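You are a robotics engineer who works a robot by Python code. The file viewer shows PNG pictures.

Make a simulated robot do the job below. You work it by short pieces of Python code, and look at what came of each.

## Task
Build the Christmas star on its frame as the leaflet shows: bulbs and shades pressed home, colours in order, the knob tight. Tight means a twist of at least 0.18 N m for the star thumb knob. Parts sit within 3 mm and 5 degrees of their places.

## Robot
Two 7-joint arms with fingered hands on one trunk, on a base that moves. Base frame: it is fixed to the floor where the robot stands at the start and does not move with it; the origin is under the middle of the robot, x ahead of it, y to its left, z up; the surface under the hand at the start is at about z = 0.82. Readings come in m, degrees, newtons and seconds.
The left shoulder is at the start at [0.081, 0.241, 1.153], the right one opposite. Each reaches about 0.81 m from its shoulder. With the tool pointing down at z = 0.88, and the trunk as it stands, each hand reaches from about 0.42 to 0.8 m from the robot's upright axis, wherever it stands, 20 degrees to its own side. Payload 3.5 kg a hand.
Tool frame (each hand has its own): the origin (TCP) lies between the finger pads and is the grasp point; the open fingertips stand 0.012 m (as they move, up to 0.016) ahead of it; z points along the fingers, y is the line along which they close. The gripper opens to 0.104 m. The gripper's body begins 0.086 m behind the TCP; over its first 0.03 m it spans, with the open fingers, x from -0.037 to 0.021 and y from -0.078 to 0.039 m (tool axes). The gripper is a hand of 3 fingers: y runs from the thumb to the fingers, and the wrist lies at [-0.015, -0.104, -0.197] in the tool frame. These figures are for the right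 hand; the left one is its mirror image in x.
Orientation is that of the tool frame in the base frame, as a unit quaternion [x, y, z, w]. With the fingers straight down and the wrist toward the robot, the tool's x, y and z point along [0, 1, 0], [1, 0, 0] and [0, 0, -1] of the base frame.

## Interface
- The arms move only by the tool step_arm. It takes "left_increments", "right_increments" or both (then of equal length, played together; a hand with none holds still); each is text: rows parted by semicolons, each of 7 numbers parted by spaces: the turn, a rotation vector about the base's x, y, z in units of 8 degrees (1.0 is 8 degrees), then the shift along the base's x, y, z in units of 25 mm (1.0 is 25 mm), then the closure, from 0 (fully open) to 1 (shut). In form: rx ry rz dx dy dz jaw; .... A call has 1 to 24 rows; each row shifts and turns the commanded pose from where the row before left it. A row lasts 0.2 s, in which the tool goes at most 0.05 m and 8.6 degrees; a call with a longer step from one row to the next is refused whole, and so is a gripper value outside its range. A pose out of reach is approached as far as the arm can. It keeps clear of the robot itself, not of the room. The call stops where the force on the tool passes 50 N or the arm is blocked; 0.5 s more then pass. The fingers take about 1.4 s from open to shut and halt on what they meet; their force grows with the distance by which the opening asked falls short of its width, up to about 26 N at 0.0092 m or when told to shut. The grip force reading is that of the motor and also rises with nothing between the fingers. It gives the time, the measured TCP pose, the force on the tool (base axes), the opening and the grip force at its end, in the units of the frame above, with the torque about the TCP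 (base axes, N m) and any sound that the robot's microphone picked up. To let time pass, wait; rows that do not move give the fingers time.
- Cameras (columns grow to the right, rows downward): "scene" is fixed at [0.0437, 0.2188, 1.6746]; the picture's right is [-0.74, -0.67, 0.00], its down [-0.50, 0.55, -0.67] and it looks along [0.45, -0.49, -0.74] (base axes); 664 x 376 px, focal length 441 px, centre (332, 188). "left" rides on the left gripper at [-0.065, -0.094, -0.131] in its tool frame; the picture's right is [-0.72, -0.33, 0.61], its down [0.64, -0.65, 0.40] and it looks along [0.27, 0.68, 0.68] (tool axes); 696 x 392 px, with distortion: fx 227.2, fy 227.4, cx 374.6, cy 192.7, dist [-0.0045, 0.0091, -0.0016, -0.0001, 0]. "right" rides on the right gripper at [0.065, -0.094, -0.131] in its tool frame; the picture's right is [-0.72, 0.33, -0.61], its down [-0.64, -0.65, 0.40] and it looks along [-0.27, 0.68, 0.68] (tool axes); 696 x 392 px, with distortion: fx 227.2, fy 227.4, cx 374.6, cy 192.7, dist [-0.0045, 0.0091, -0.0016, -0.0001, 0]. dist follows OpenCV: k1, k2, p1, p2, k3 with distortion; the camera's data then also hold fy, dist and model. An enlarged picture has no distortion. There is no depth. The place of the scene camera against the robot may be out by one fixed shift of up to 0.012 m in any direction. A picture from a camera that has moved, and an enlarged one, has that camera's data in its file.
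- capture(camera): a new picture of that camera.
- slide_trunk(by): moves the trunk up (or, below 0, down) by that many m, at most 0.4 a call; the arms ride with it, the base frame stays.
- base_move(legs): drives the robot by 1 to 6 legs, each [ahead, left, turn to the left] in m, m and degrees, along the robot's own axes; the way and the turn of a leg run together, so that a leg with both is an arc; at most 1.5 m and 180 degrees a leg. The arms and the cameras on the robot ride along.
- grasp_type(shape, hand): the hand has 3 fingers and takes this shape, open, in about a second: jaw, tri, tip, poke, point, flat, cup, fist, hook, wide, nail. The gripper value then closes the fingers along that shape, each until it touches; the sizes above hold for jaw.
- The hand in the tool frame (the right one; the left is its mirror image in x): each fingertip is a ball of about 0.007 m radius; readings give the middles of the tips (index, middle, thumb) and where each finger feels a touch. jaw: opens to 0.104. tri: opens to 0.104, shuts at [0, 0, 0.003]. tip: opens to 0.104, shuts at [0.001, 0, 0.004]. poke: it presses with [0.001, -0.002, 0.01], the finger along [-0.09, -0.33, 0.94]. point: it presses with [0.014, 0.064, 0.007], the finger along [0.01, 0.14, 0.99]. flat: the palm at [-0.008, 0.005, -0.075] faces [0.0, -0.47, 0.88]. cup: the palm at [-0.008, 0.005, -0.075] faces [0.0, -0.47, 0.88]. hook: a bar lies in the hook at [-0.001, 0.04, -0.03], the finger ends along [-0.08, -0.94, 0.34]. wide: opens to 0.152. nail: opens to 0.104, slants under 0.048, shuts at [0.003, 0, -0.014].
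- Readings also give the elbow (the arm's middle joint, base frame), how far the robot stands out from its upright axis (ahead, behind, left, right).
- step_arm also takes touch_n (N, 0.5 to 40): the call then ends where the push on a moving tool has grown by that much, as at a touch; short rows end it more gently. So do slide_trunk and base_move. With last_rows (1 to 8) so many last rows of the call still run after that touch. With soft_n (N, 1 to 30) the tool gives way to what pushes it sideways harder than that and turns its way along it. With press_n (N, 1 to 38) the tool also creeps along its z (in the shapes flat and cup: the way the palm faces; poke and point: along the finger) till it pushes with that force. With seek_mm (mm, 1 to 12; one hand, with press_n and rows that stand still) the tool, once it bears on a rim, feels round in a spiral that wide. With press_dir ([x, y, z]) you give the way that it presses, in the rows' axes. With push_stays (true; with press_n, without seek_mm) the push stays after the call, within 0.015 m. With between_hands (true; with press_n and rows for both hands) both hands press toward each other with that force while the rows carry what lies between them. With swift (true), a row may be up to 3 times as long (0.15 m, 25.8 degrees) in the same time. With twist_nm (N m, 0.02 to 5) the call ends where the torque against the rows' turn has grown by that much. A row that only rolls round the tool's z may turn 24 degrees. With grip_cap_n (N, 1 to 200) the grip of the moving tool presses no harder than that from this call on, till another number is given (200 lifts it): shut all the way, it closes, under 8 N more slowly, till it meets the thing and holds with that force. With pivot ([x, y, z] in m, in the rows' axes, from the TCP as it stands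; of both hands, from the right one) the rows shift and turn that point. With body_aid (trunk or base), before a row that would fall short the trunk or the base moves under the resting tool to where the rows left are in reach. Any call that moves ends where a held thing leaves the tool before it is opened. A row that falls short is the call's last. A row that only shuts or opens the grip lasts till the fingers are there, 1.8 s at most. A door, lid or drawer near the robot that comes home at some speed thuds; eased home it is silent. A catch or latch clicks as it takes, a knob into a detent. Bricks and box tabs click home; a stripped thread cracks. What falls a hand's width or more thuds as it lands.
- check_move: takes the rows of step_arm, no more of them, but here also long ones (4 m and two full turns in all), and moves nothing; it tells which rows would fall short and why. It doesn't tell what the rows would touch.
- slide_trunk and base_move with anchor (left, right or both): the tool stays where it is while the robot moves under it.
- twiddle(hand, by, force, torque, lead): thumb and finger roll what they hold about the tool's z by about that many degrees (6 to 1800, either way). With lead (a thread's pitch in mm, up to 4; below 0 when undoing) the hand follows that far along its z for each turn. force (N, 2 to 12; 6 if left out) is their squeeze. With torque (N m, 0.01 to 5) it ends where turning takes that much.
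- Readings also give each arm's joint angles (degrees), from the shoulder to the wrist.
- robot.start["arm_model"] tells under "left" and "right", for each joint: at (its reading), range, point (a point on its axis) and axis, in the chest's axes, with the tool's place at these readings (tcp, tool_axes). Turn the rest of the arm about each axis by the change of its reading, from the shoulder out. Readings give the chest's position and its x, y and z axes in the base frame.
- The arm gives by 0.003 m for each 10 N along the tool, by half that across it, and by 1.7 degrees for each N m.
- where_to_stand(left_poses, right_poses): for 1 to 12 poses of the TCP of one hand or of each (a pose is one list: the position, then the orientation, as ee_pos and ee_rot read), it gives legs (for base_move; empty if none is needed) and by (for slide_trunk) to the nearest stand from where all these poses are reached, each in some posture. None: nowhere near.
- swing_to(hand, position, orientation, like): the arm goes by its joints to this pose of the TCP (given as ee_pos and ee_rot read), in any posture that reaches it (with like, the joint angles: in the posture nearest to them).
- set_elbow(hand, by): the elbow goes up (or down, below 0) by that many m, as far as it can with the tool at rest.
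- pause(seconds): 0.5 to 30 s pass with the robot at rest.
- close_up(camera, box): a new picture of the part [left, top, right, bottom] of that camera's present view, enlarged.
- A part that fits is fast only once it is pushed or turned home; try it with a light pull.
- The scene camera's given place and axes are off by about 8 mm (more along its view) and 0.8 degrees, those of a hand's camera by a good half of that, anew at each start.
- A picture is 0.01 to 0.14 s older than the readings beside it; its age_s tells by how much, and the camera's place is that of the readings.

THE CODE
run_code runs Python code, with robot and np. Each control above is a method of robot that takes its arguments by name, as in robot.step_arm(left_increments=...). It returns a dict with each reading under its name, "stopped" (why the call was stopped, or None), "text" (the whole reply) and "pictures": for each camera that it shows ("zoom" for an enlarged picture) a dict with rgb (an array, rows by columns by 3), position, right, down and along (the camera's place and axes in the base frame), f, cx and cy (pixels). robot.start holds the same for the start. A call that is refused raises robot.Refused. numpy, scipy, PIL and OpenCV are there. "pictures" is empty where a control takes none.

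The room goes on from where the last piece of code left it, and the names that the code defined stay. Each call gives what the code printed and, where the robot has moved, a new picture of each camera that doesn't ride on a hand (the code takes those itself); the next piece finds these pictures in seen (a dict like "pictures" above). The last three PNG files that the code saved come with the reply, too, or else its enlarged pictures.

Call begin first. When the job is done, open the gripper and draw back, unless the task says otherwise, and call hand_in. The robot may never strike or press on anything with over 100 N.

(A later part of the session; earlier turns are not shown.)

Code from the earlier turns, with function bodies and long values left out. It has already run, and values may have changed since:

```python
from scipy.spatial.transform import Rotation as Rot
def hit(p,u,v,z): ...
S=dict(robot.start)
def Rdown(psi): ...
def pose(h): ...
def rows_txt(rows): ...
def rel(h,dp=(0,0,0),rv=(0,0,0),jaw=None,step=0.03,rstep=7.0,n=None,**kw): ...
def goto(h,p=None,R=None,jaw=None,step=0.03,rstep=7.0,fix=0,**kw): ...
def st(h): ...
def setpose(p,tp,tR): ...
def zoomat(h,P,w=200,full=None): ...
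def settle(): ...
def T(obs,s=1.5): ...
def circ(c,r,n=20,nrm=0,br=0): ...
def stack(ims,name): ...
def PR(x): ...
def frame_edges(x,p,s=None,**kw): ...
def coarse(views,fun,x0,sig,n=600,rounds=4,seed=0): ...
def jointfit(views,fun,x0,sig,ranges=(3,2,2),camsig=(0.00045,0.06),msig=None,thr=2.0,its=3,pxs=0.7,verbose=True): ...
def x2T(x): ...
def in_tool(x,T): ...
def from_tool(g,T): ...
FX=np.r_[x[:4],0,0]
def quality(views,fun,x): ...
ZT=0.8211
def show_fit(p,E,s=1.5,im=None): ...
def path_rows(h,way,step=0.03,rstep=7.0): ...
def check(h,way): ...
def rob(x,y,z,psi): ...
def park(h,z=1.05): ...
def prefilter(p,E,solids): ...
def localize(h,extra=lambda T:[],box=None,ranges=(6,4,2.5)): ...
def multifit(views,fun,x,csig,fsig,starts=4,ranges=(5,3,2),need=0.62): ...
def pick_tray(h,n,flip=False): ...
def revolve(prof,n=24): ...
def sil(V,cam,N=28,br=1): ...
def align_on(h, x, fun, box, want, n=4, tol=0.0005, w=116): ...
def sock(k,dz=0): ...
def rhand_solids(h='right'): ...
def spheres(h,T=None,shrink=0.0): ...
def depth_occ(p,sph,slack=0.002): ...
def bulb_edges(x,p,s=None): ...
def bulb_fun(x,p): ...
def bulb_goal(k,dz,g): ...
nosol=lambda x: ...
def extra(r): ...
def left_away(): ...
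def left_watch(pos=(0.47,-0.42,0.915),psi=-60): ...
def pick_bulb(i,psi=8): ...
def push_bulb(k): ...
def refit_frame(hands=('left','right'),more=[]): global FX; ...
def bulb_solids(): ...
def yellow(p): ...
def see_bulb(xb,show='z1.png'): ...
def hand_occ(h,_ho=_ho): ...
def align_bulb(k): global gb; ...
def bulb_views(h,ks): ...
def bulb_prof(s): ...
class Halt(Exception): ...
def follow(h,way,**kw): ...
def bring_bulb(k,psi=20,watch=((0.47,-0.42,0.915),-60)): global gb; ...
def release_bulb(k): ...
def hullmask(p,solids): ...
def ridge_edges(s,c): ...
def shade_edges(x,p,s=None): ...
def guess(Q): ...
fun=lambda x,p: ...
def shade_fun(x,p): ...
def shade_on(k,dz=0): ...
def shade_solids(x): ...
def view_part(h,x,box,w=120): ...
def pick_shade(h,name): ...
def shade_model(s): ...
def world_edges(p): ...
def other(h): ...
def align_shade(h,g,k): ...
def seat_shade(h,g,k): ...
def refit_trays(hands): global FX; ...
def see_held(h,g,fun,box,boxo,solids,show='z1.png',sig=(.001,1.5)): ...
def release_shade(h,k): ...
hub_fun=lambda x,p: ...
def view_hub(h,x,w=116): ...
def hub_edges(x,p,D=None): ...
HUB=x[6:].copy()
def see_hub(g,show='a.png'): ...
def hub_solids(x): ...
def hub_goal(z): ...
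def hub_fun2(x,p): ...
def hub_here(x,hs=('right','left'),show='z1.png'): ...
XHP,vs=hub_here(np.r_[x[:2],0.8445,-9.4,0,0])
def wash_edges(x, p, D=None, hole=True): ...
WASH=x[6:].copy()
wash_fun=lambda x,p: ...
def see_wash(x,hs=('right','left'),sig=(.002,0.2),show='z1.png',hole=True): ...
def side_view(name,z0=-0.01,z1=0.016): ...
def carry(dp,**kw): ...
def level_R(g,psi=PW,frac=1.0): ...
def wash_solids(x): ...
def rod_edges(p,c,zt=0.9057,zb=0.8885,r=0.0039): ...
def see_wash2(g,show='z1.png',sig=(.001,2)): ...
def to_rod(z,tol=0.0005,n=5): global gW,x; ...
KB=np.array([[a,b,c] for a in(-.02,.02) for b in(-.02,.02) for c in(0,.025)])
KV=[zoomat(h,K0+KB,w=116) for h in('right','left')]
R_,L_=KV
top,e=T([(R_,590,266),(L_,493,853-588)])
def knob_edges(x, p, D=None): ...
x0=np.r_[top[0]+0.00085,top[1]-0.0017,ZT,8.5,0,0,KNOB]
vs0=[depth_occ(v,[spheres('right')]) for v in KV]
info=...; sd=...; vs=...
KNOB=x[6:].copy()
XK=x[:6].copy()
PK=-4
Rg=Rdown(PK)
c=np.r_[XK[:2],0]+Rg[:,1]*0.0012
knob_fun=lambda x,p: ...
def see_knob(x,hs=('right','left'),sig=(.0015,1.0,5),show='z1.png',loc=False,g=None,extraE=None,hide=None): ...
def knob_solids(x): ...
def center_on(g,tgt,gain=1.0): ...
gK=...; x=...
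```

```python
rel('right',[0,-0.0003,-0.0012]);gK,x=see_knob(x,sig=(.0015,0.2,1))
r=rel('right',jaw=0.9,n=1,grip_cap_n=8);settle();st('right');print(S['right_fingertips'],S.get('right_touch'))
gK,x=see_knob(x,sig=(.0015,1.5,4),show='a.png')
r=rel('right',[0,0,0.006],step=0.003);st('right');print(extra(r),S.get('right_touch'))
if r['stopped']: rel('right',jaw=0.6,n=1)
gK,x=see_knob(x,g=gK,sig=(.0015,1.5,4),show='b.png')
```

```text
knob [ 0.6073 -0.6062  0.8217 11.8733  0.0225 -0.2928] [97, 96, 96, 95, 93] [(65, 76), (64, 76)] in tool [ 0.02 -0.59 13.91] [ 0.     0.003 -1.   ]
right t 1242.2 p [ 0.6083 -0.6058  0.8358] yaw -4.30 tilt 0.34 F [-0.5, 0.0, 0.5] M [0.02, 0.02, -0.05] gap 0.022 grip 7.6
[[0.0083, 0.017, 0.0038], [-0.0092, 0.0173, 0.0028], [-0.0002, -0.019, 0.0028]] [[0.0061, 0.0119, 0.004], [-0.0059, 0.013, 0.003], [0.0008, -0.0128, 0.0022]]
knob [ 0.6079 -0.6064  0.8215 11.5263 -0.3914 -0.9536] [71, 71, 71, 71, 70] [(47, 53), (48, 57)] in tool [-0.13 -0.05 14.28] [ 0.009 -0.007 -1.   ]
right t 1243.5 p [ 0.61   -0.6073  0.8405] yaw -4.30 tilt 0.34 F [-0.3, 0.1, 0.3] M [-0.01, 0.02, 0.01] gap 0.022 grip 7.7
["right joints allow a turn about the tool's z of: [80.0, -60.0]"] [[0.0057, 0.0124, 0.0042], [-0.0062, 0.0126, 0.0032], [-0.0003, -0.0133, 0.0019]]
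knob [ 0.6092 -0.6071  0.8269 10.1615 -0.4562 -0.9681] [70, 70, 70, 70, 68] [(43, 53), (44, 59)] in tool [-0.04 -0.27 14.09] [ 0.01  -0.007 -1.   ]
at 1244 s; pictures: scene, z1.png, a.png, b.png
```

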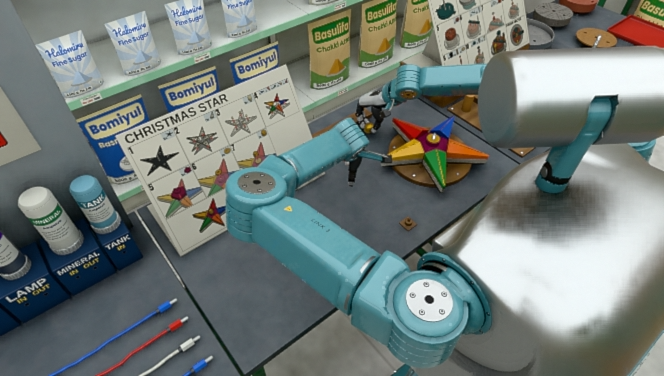

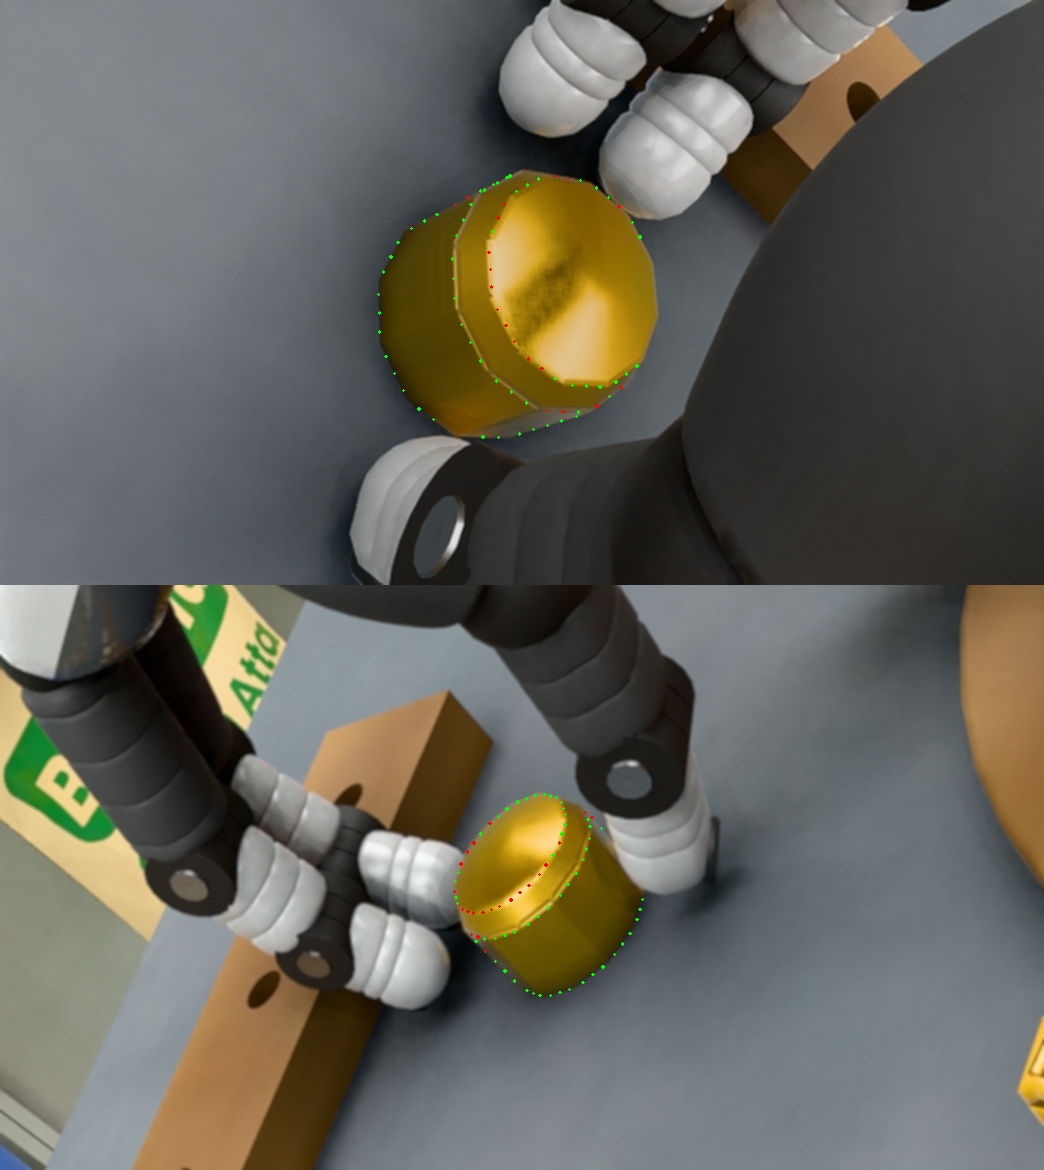

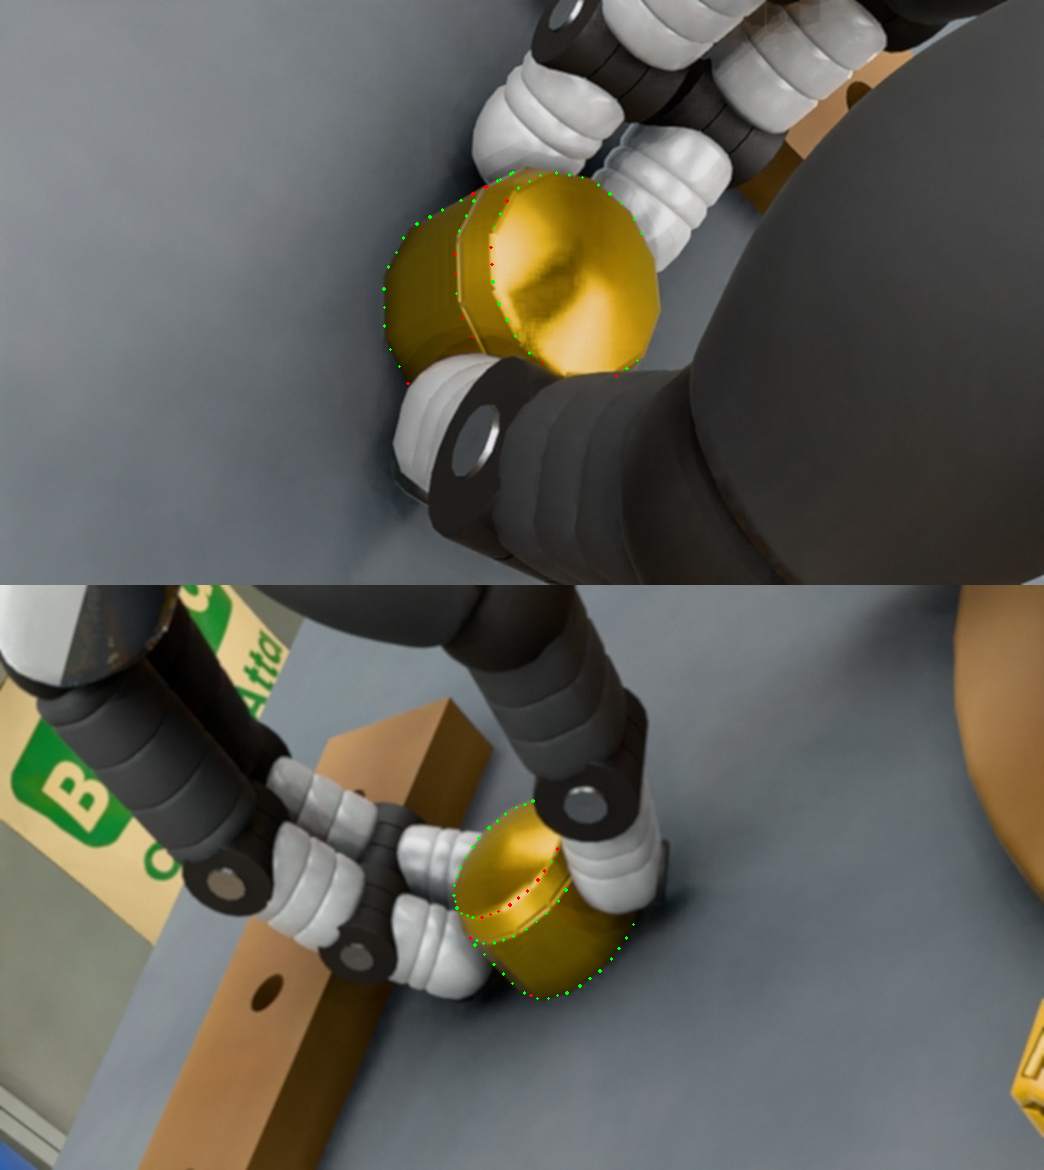

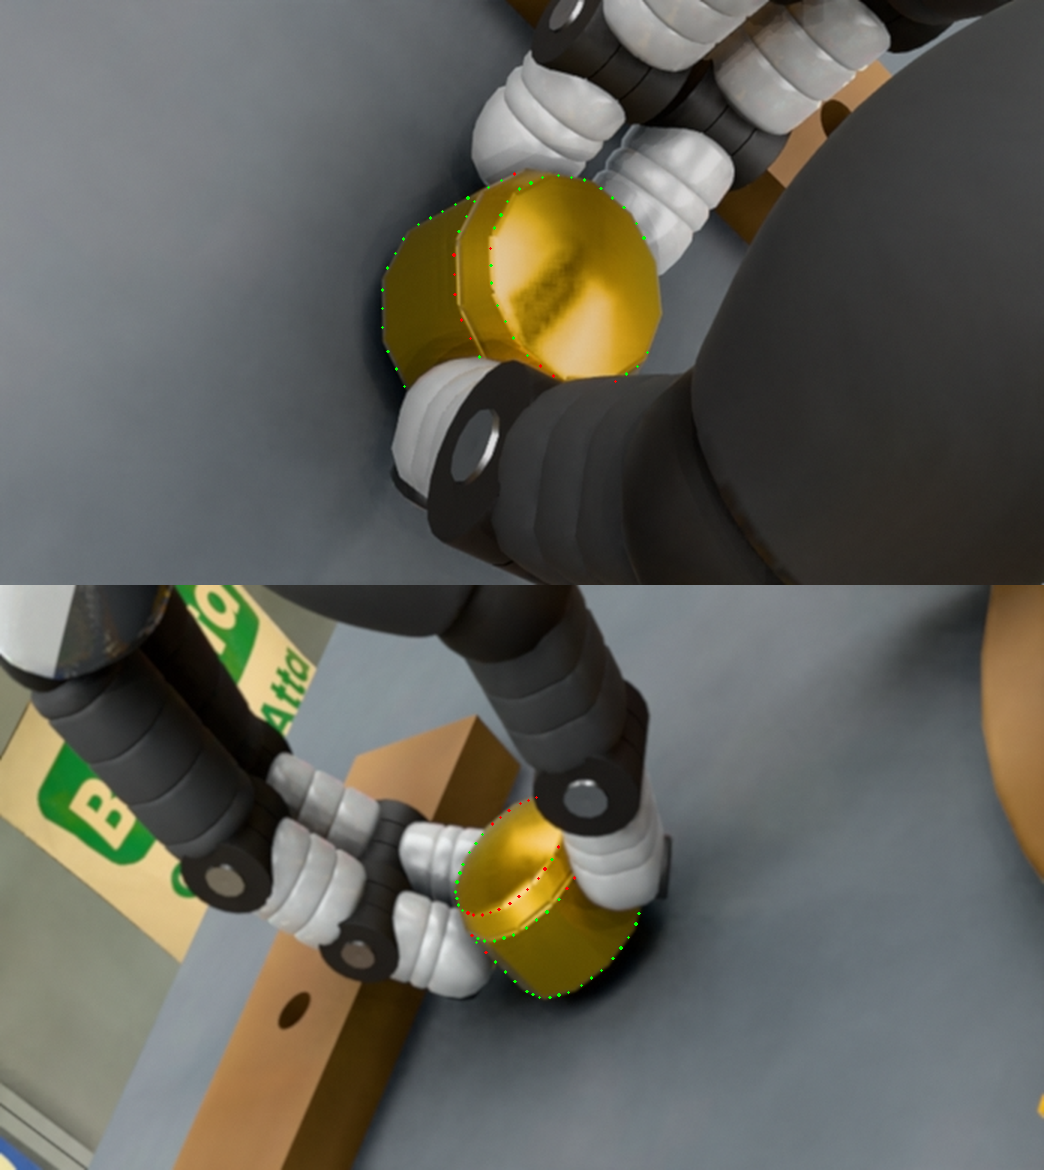

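```python
def carry(dp,rv=(0,0,0),**kw):
    r=rel('right',dp,rv,**kw);st('right')
    if r['stopped']: raise Halt(r['stopped'])
    return r
carry([0,0,0.03],step=0.008);carry([-0.005,0,0.075],step=0.02)
PRD=np.r_[FX[:2],0.93]
for a in (90,120,150,180):
    print(a,end=' ');r=robot.check_move(right_increments=rows_txt(path_rows('right',[(PRD+[0.03,0,0.015],Rdown(0)),(PRD+[0.0,0,0.015],Rdown(a/2)),(PRD,Rdown(a)),(PRD-[0,0,.012],Rdown(a))],step=0.1,rstep=15)[:24]));print(r['text'].split('\n')[0])
for a in (-40,-70,-100):
    print(a,end=' ');r=robot.check_move(right_increments=rows_txt(path_rows('right',[(PRD+[0.03,0,0.015],Rdown(0)),(PRD-[0,0,.012],Rdown(0)),(PRD-[0,0,.012],Rdown(a))],step=0.1,rstep=10)[:24]));print(r['text'].split('\n')[0])
print(robot.start['arm_model']['right'] if False else [j['range'] for j in robot.start['arm_model']['right']['joints']] if 'joints' in robot.start['arm_model']['right'] else robot.start['arm_model']['right'].get('range'))
```

```text
right t 1245.2 p [ 0.6101 -0.6067  0.8714] yaw -4.30 tilt 0.34 F [-0.2, 0.6, 0.7] M [-0.01, 0.01, -0.04] gap 0.022 grip 8.1
right t 1246.5 p [ 0.605  -0.6057  0.9476] yaw -4.30 tilt 0.34 F [-0.9, -0.5, -0.5] M [0.03, -0.01, 0.0] gap 0.022 grip 8.1
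90 every row is in reach
120 every row is in reach
150 every row is in reach
180 every row is in reach
-40 every row is in reach
-70 every row is in reach
-100 every row is in reach
[[-66.0, 170.0], [-23.0, 147.0], [-147.0, 147.0], [2.0, 144.0], [-164.0, 164.0], [-115.0, 115.0], [-172.0, 172.0]]
at 1246 s; pictures: scene
```

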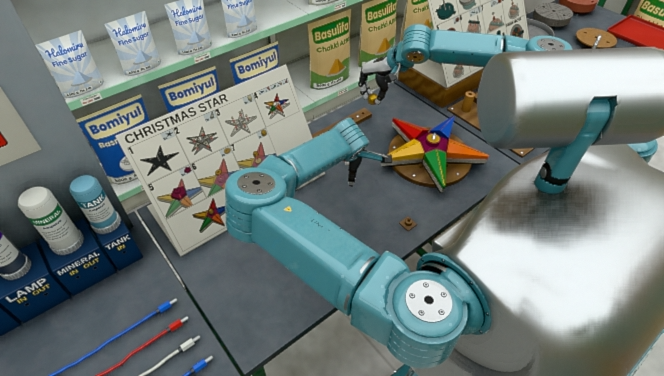

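```python
follow('right',[(np.array([0.47,-0.63,0.955]),Rdown(20)),(np.r_[FX[:2],0.945],Rdown(60))],step=0.02)
follow('right',[(np.r_[FX[:2],0.94],Rdown(100))])
Rl=Rdown(-70);Rl=Rot.from_rotvec(np.radians(15)*(Rl@np.array([-0.72,-0.33,0.61]))).as_matrix()@Rl
check('left',[(np.array([0.51,-0.41,0.905]),Rl)]);follow('left',[(np.array([0.51,-0.41,0.905]),Rl)],touch_n=4)
print(S.get('right_touch'))
XWP=np.r_[FX[:2],XHP[2]+HUB[6]+0.004,0,0,0]
rodE=lambda p:np.vstack([frame_edges(FX,p,arms=[],sock=[])[16:],circ(XWP[:3],WASH[0],30)])
gK,x=see_knob(from_tool(gK,pose('right')),g=gK,loc=True,sig=(.001,1.5,3),extraE=rodE)
```

```text
right q [90.8, 70.7, -82.0, 103.9, 111.1, -61.2, -42.7] elbow [0.1068, -0.8138, 1.1399]
right q [91.9, 56.3, -81.7, 83.0, 121.9, -87.3, -83.6] elbow [0.1749, -0.785, 1.1307]
check: every row is in reach
left fingertips at the last pose, as now bent (base frame): [[0.51, -0.445, 0.909], [0.528, -0.442, 0.908], [0.506, -0.377, 0.896]]
left q [93.2, 21.7, -96.0, 84.6, 98.3, -34.0, -12.4] elbow [0.4081, -0.0103, 1.1207]
[[0.007, 0.0124, 0.0036], [-0.0062, 0.013, 0.0037], [0.001, -0.0127, 0.0029]]
loc 163/178 [-0.  -0.1  0.2] loc 148/196 [0.1 0.1 0.5] knob [  0.4162  -0.6341   0.9238 113.8348  -0.1888   0.8565] [52, 52, 52, 48, 40] [(44, 58), (18, 25)] in tool [-0.14  1.   15.92] [-0.01  -0.005 -1.   ]
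at 1254 s; pictures: scene, z1.png
```

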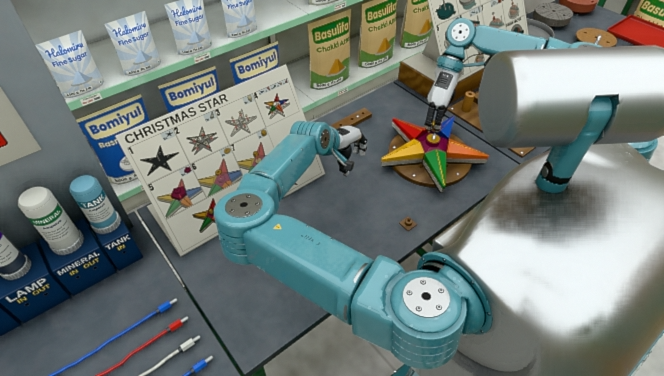

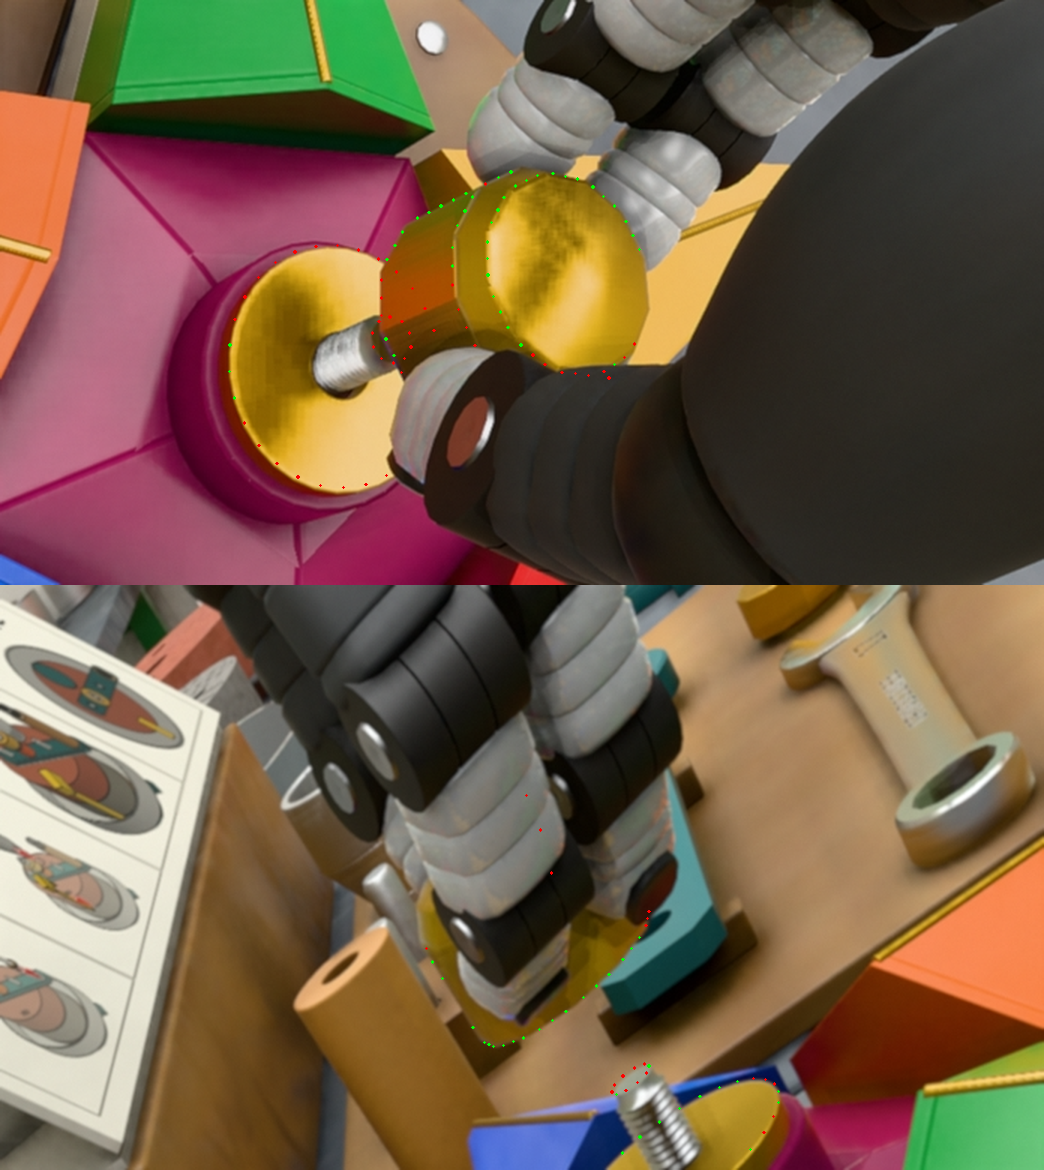

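```python
gK=(np.array([-0.00004,-0.00027,0.0141]),gK[1])
def knob_R(g,show='z1.png',sig=(0.0005,1.0,3),left=True):
    settle();x=from_tool(g,pose('right'))
    T_,_=localize('right',lambda T:hub_solids(XHP)+knob_solids(from_tool(g,T)));x=from_tool(g,T_)
    v=depth_occ(setpose(zoomat('right',x[:3]+KB-[0,0,.008],w=116),*T_),[spheres('right',T_,0.0005)])
    xx,sd,v2,info=jointfit([v],knob_fun,x,[sig[0]]*3+[sig[2],sig[1],sig[1]],ranges=(5,3,2),camsig=(1e-6,1e-4),verbose=False);g2=in_tool(xx,T_)
    print('knob',xx.round(4),'inl %d/%d'%info['inl'][0],'in tool',(g2[0]*1000).round(2),g2[1][:,2].round(3))
    ims=[show_fit(v2[0],np.vstack([knob_fun(xx,v2[0]),rodE(v2[0])]))]
    if left:
        TL,_=localize('left',lambda T:hub_solids(XHP)+knob_solids(xx)+rhand_solids('right'));vl=setpose(zoomat('left',xx[:3]+KB-[0,0,.008],w=116),*TL);ims.append(show_fit(vl,np.vstack([knob_fun(xx,vl)[np.repeat(np.tile([1,0,0,1],12),np.tile([3,3,3,5],12))>0],rodE(vl)])))
    stack(ims,show);return g2,xx
g2,x=knob_R(gK)
for i in range(6):
    e=np.r_[FX[:2],0.9085]-x[:3];print('err',(e*1000).round(2))
    if np.linalg.norm(e[:2])<0.0005 and abs(e[2])<0.0012: break
    carry(e*(1 if np.linalg.norm(e)>0.002 else 0.75)+[0,0,0.001*(i==0)],step=0.005);g2,x=knob_R(gK)
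```

```text
loc 164/178 [ 0.  -0.1  0.2] knob [  0.4156  -0.6353   0.925  114.345    0.1169   2.5913] inl 39/57 in tool [ 0.6  -0.08 14.73] [-0.038  0.008 -0.999]
loc 145/196 [0.1 0.1 0.5] err [ -0.47   0.62 -16.54]
right t 1255.4 p [ 0.4163 -0.6326  0.9244] yaw 99.87 tilt 0.49 F [0.2, 0.7, -0.4] M [0.0, -0.01, 0.0] gap 0.0214 grip 8.5
loc 157/168 [-0.1 -0.5  0.1] knob [  0.4156  -0.6332   0.9101 115.3723  -0.3673   1.9654] inl 37/58 in tool [ 0.56 -0.22 14.46] [-0.03  -0.002 -1.   ]
loc 125/166 [0.2 0.  0.4] err [-0.4  -1.47 -1.57]
right t 1256.4 p [ 0.4156 -0.6334  0.9232] yaw 99.99 tilt 0.49 F [0.2, 0.1, -0.5] M [-0.03, 0.04, 0.02] gap 0.0214 grip 7.9
loc 156/167 [-0.5 -0.7  0. ] knob [  0.4148  -0.6353   0.9088 114.717   -0.2735   1.8531] inl 35/58 in tool [ 0.55 -0.19 14.5 ] [-0.026 -0.002 -1.   ]
loc 124/166 [0.2 0.1 0.3] err [ 0.33  0.62 -0.33]
right t 1257.2 p [ 0.4156 -0.6335  0.9232] yaw 99.87 tilt 0.49 F [-0.9, 0.3, -0.4] M [0.0, 0.0, -0.01] gap 0.0214 grip 7.6
loc 158/167 [-0.4 -0.7  0.1] knob [  0.4149  -0.6353   0.9089 115.1519  -0.4237   1.9773] inl 37/57 in tool [ 0.56 -0.18 14.5 ] [-0.029 -0.003 -1.   ]
loc 123/166 [0.2 0.1 0.3] err [ 0.3   0.57 -0.36]
right t 1258.2 p [ 0.4167 -0.6329  0.9219] yaw 99.87 tilt 0.49 F [-0.7, 0.4, 0.0] M [-0.01, 0.03, -0.02] gap 0.0214 grip 8.4
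loc 155/168 [ 0.1 -0.4  0.5] knob [  0.4163  -0.6338   0.9078 114.3664  -0.4806   1.752 ] inl 34/54 in tool [ 0.49 -0.1  14.5 ] [-0.026 -0.006 -1.   ]
loc 123/162 [0.2 0.1 0.3] err [-1.16 -0.88  0.7 ]
right t 1259.1 p [ 0.4153 -0.6345  0.9244] yaw 99.87 tilt 0.49 F [-0.1, -0.1, -0.2] M [-0.01, 0.03, 0.02] gap 0.0214 grip 7.7
loc 158/168 [ 0.8 -0.2 -0.7] knob [  0.4155  -0.6348   0.909  114.353   -0.1577   2.38  ] inl 39/56 in tool [ 0.58 -0.29 14.47] [-0.035  0.002 -0.999]
loc 124/165 [0.2 0.1 0.3] err [-0.3   0.11 -0.5 ]
at 1260 s; pictures: scene, z1.png
```

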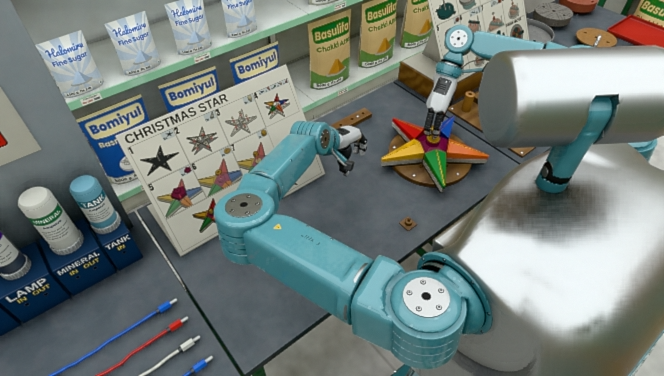

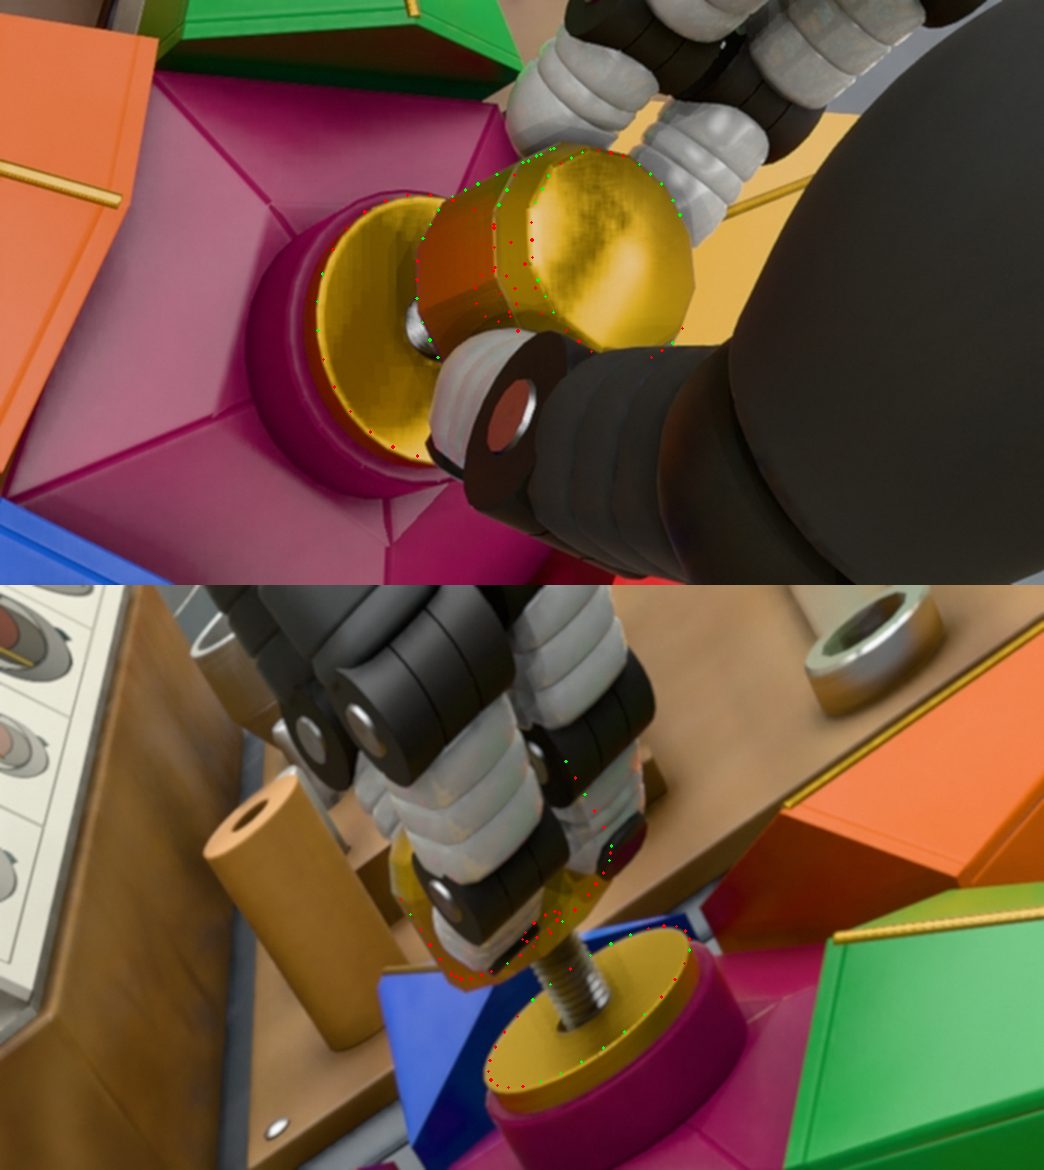

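```python
r=rel('right',[0,-0.0003,-0.008],step=0.001,touch_n=3);st('right');print(extra(r))
r=rel('right',n=6,press_n=3);st('right');print(extra(r),S['right_mean force'],S.get('right_touch'))
g2,x=knob_R(gK)
gg,xx=see_knob(x,g=gK,loc=True,sig=(.001,1.5,3),extraE=rodE,show='z2.png')
```

```text
right t 1261.9 p [ 0.4157 -0.6341  0.9154] yaw 99.87 tilt 0.49 F [0.6, 1.1, -0.6] M [-0.01, 0.04, -0.01] gap 0.0212 grip 7.7
["right joints allow a turn about the tool's z of: [220.0, -110.0]"]
right t 1263.4 p [ 0.4162 -0.6342  0.9112] yaw 99.98 tilt 0.41 F [0.5, 0.0, 2.1] M [0.01, 0.0, 0.04] gap 0.0216 grip 7.6
["right joints allow a turn about the tool's z of: [220.0, -110.0]"] [-0.04, -0.48, 1.07] [[0.005, 0.0122, 0.004], [-0.0058, 0.0127, 0.0029], [0.0008, -0.0141, 0.0026]]
loc 146/159 [-0.8 -0.6  0.1] knob [  0.4146  -0.6351   0.8969 114.2019  -1.1403   1.1381] inl 39/51 in tool [ 0.43 -0.31 14.15] [-0.02  -0.019 -1.   ]
loc 119/161 [ 0.1 -0.   0.4] loc 149/161 [-0.8 -0.6  0.1] loc 120/162 [ 0.2 -0.   0.3] knob [ 4.150000e-01 -6.346000e-01  8.961000e-01  1.148919e+02  8.950000e-02
  1.872000e-01] [44, 42, 41, 41, 41] [(41, 52), (17, 23)] in tool [-0.03  0.06 14.87] [ 0.002 -0.002 -1.   ]
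at 1264 s; pictures: scene, z1.png, z2.png
```

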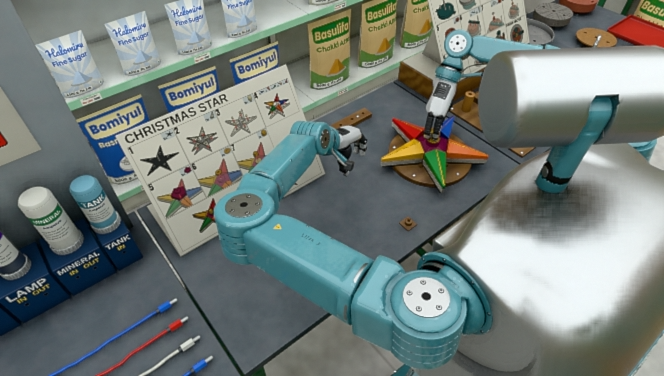

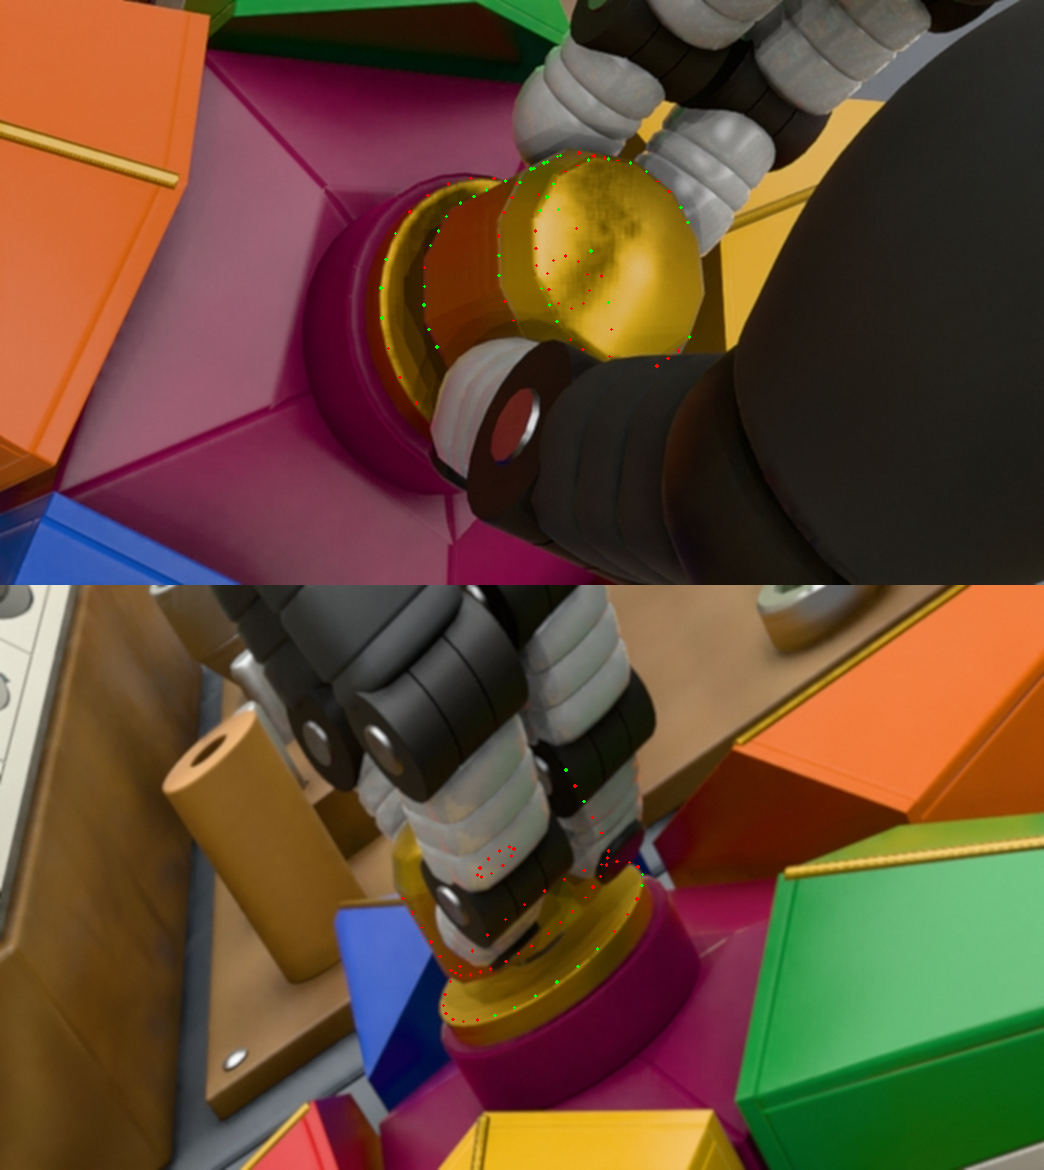

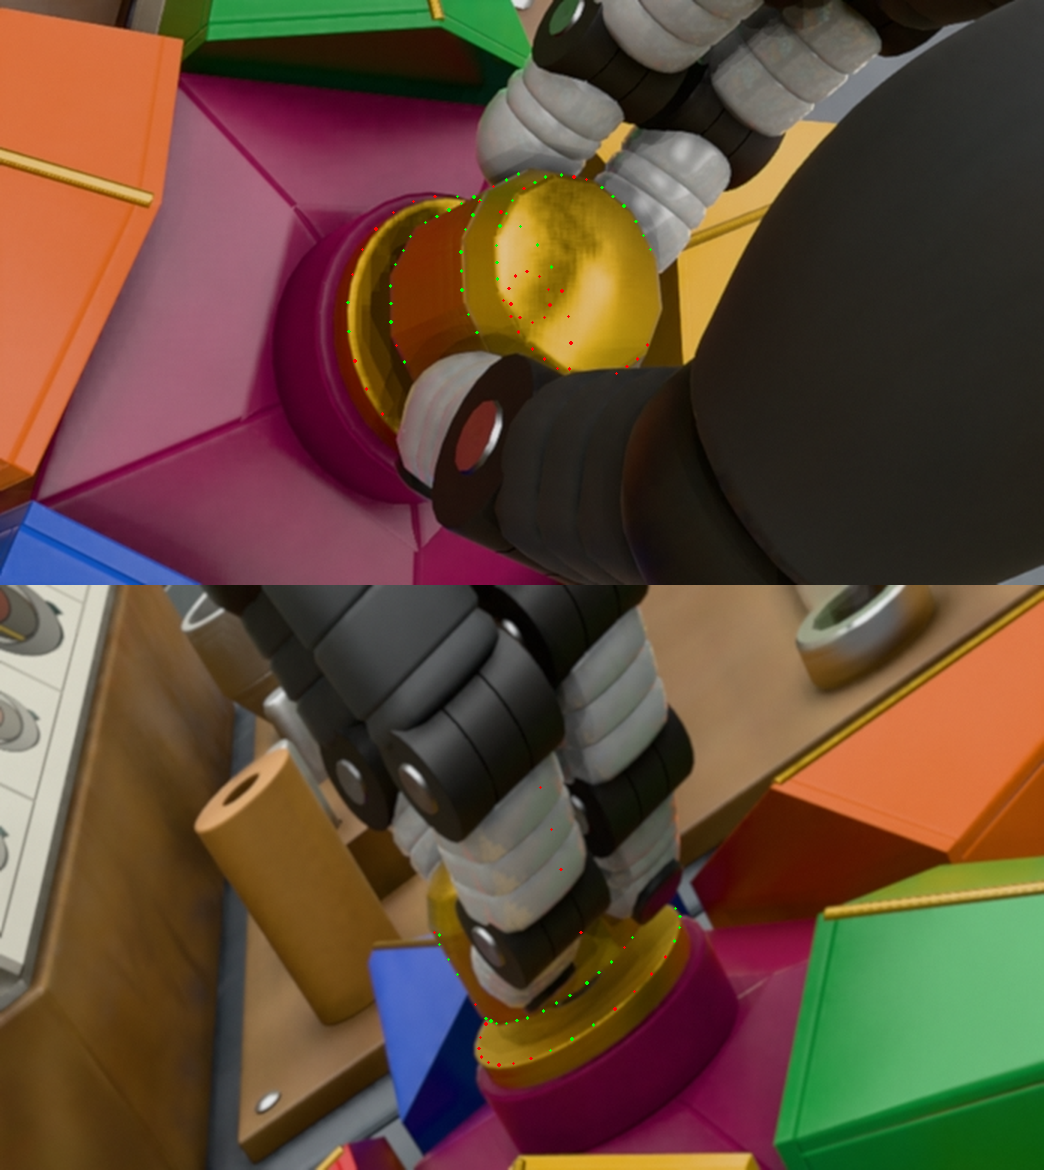

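```python
r=rel('right',rv=[0,0,-120],rstep=6,press_n=3,twist_nm=0.12);st('right');print(extra(r),S.get('right_touch'))
gK,x=see_knob(x,g=gg,loc=True,sig=(.001,1.0,4),extraE=rodE,show='z2.png')
```

```text
right t 1268.8 p [ 0.4164 -0.6335  0.91  ] yaw -19.79 tilt 0.16 F [0.0, -0.3, 1.5] M [0.03, -0.03, 0.06] gap 0.0211 grip 8.0
["right joints allow a turn about the tool's z of: [100.0, -230.0]"] [[0.0056, 0.0116, 0.0043], [-0.0069, 0.0122, 0.0024], [0.0003, -0.0147, 0.003]]
loc 86/110 [-0.8 -0.1  0.4] loc 112/151 [ 0.1 -0.1  0.3] knob [ 0.4152 -0.6335  0.8964 -3.7131 -0.3867 -0.1239] [68, 68, 68, 67, 66] [(48, 62), (53, 68)] in tool [ 0.61 -0.24 13.96] [ 0.002 -0.009 -1.   ]
at 1269 s; pictures: scene, z2.png
```

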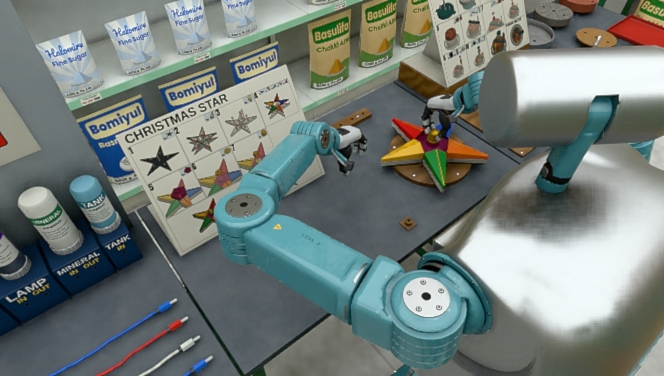

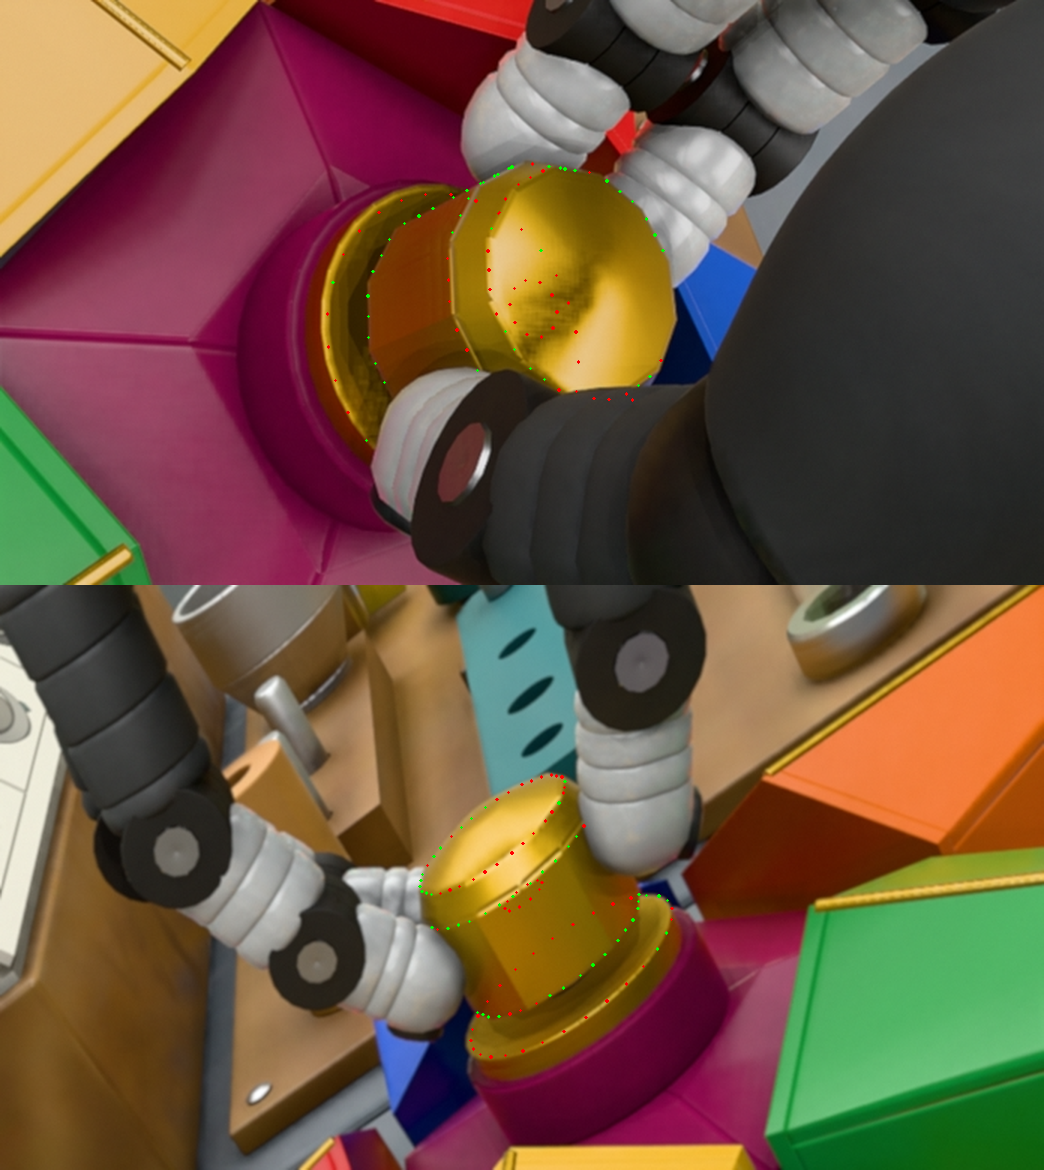

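```python
KZ=[0.8962];TURN=[120.]
def yaw_of(h='right'):
    R=pose(h)[1];return np.degrees(np.arctan2(R[1,1],R[0,1]))
def knob_left(x,show=None):
    # height of knob over washer from the left camera alone
    TL,_=localize('left',lambda T:hub_solids(XHP)+knob_solids(x)+rhand_solids('right'))
    v=depth_occ(setpose(zoomat('left',np.r_[FX[:2],0.888]+KB,w=116),*TL),[spheres('right',None,0.0)])
    best=[]
    for yw in (0,10,20):
        xx,sd,v2,info=jointfit([v],knob_fun,np.r_[FX[:2],x[2],yw,0,0],[.0004,.0001,.001,8,.2,.2],ranges=(6,4,3,2),camsig=(1e-6,1e-4),verbose=False);best.append((quality(v2,knob_fun,xx),xx,v2,info['inl']))
    best.sort(key=lambda a:-a[0]);q,xx,v2,inl=best[0];print('knob(left)',xx.round(4),'%d/%d'%inl[0])
    if show: show_fit(v2[0],np.vstack([knob_fun(xx,v2[0]),circ(XWP[:3],WASH[0],30)])).save(show)
    return xx
def regrip(psi,cap=8):
    rel('right',jaw=0.62,n=1)
    y0=yaw_of();p=np.r_[FX[:2],KZ[-1]+0.0143]
    r=rel('right',p-pose('right')[0],[0,0,psi-y0],rstep=8);assert not r['stopped'],r['stopped']
    for i in range(4):
        settle();T_,_=localize('right',lambda T:hub_solids(XHP)+knob_solids(np.r_[FX[:2],KZ[-1],0,0,0]));e=p-T_[0]
        rv=np.degrees(Rot.from_matrix(Rdown(psi)@T_[1].T).as_rotvec());print('e',(e*1000).round(1),end=' ')
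        if np.linalg.norm(e[:2])<0.0009 and abs(e[2])<0.001 and np.linalg.norm(rv)<1.2: break
        rel('right',e*0.85,rv if np.linalg.norm(rv)>0.8 else (0,0,0))
    r=rel('right',jaw=0.9,n=1,grip_cap_n=cap);print();st('right');print(S.get('right_touch'));return r
def stroke(psi0=100,psi1=-20,tw=0.12,press=3,cap=8,show=None):
    global x
    regrip(psi0,cap);y0=yaw_of()
    r=rel('right',rv=[0,0,psi1-y0],rstep=6,press_n=press,twist_nm=tw);st('right');TURN.append(y0-yaw_of());print([l for l in extra(r) if 'joints allow' not in l])
    x=knob_left(np.r_[FX[:2],KZ[-1]-0.0004,0,0,0],show);KZ.append(x[2]);print('turned',round(sum(TURN)),'z',np.round(KZ,4));return r
x=knob_left(x);KZ=[x[2]]
for i in range(3):
    r=stroke(show='a.png')
    if r['stopped']: break
```

```text
loc 112/151 [ 0.1 -0.1  0.4] knob(left) [ 0.415  -0.6347  0.8957 -4.3025  0.035  -0.1268] 44/65
loc 145/156 [-0.6 -0.6  0.9] e [ 0.6 -0.6 -0.7] 
Traceback (most recent call last):
  File "code151", line 23, in regrip
    r=rel('right',jaw=0.9,n=1,grip_cap_n=cap);print();st('right');print(S.get('right_touch'));return r
                                                      ~~^^^^^^^^^
  File "code10", line 31, in st
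    print(h,'t',S['t'],'p',p,'yaw %.2f tilt %.2f'%(yaw_of(R),np.degrees(np.arccos(np.clip(-R[2,2],-1,1)))),'F',S[h+'_wrist_force'],'M',S[h+'_moment'],'gap',S[h+'_finger_gap'],'grip',S[h+'_grasp_force'])
                                                   ~~~~~~^^^
  File "code151", line 3, in yaw_of
    R=pose(h)[1];return np.degrees(np.arctan2(R[1,1],R[0,1]))
      ~~~~^^^
  File "code10", line 3, in pose
    def pose(h): return np.array(S[h+'_ee_pos']),Rot.from_quat(S[h+'_ee_rot']).as_matrix()
                                   ~^~~~~~~~~~
numpy._core._exceptions._UFuncNoLoopError: ufunc 'add' did not contain a loop with signature matching types (dtype('float64'), dtype('<U7')) -> None
at 1276 s; pictures: scene, 2657_zoom.png, 2659_zoom.png, 2664_zoom.png
```

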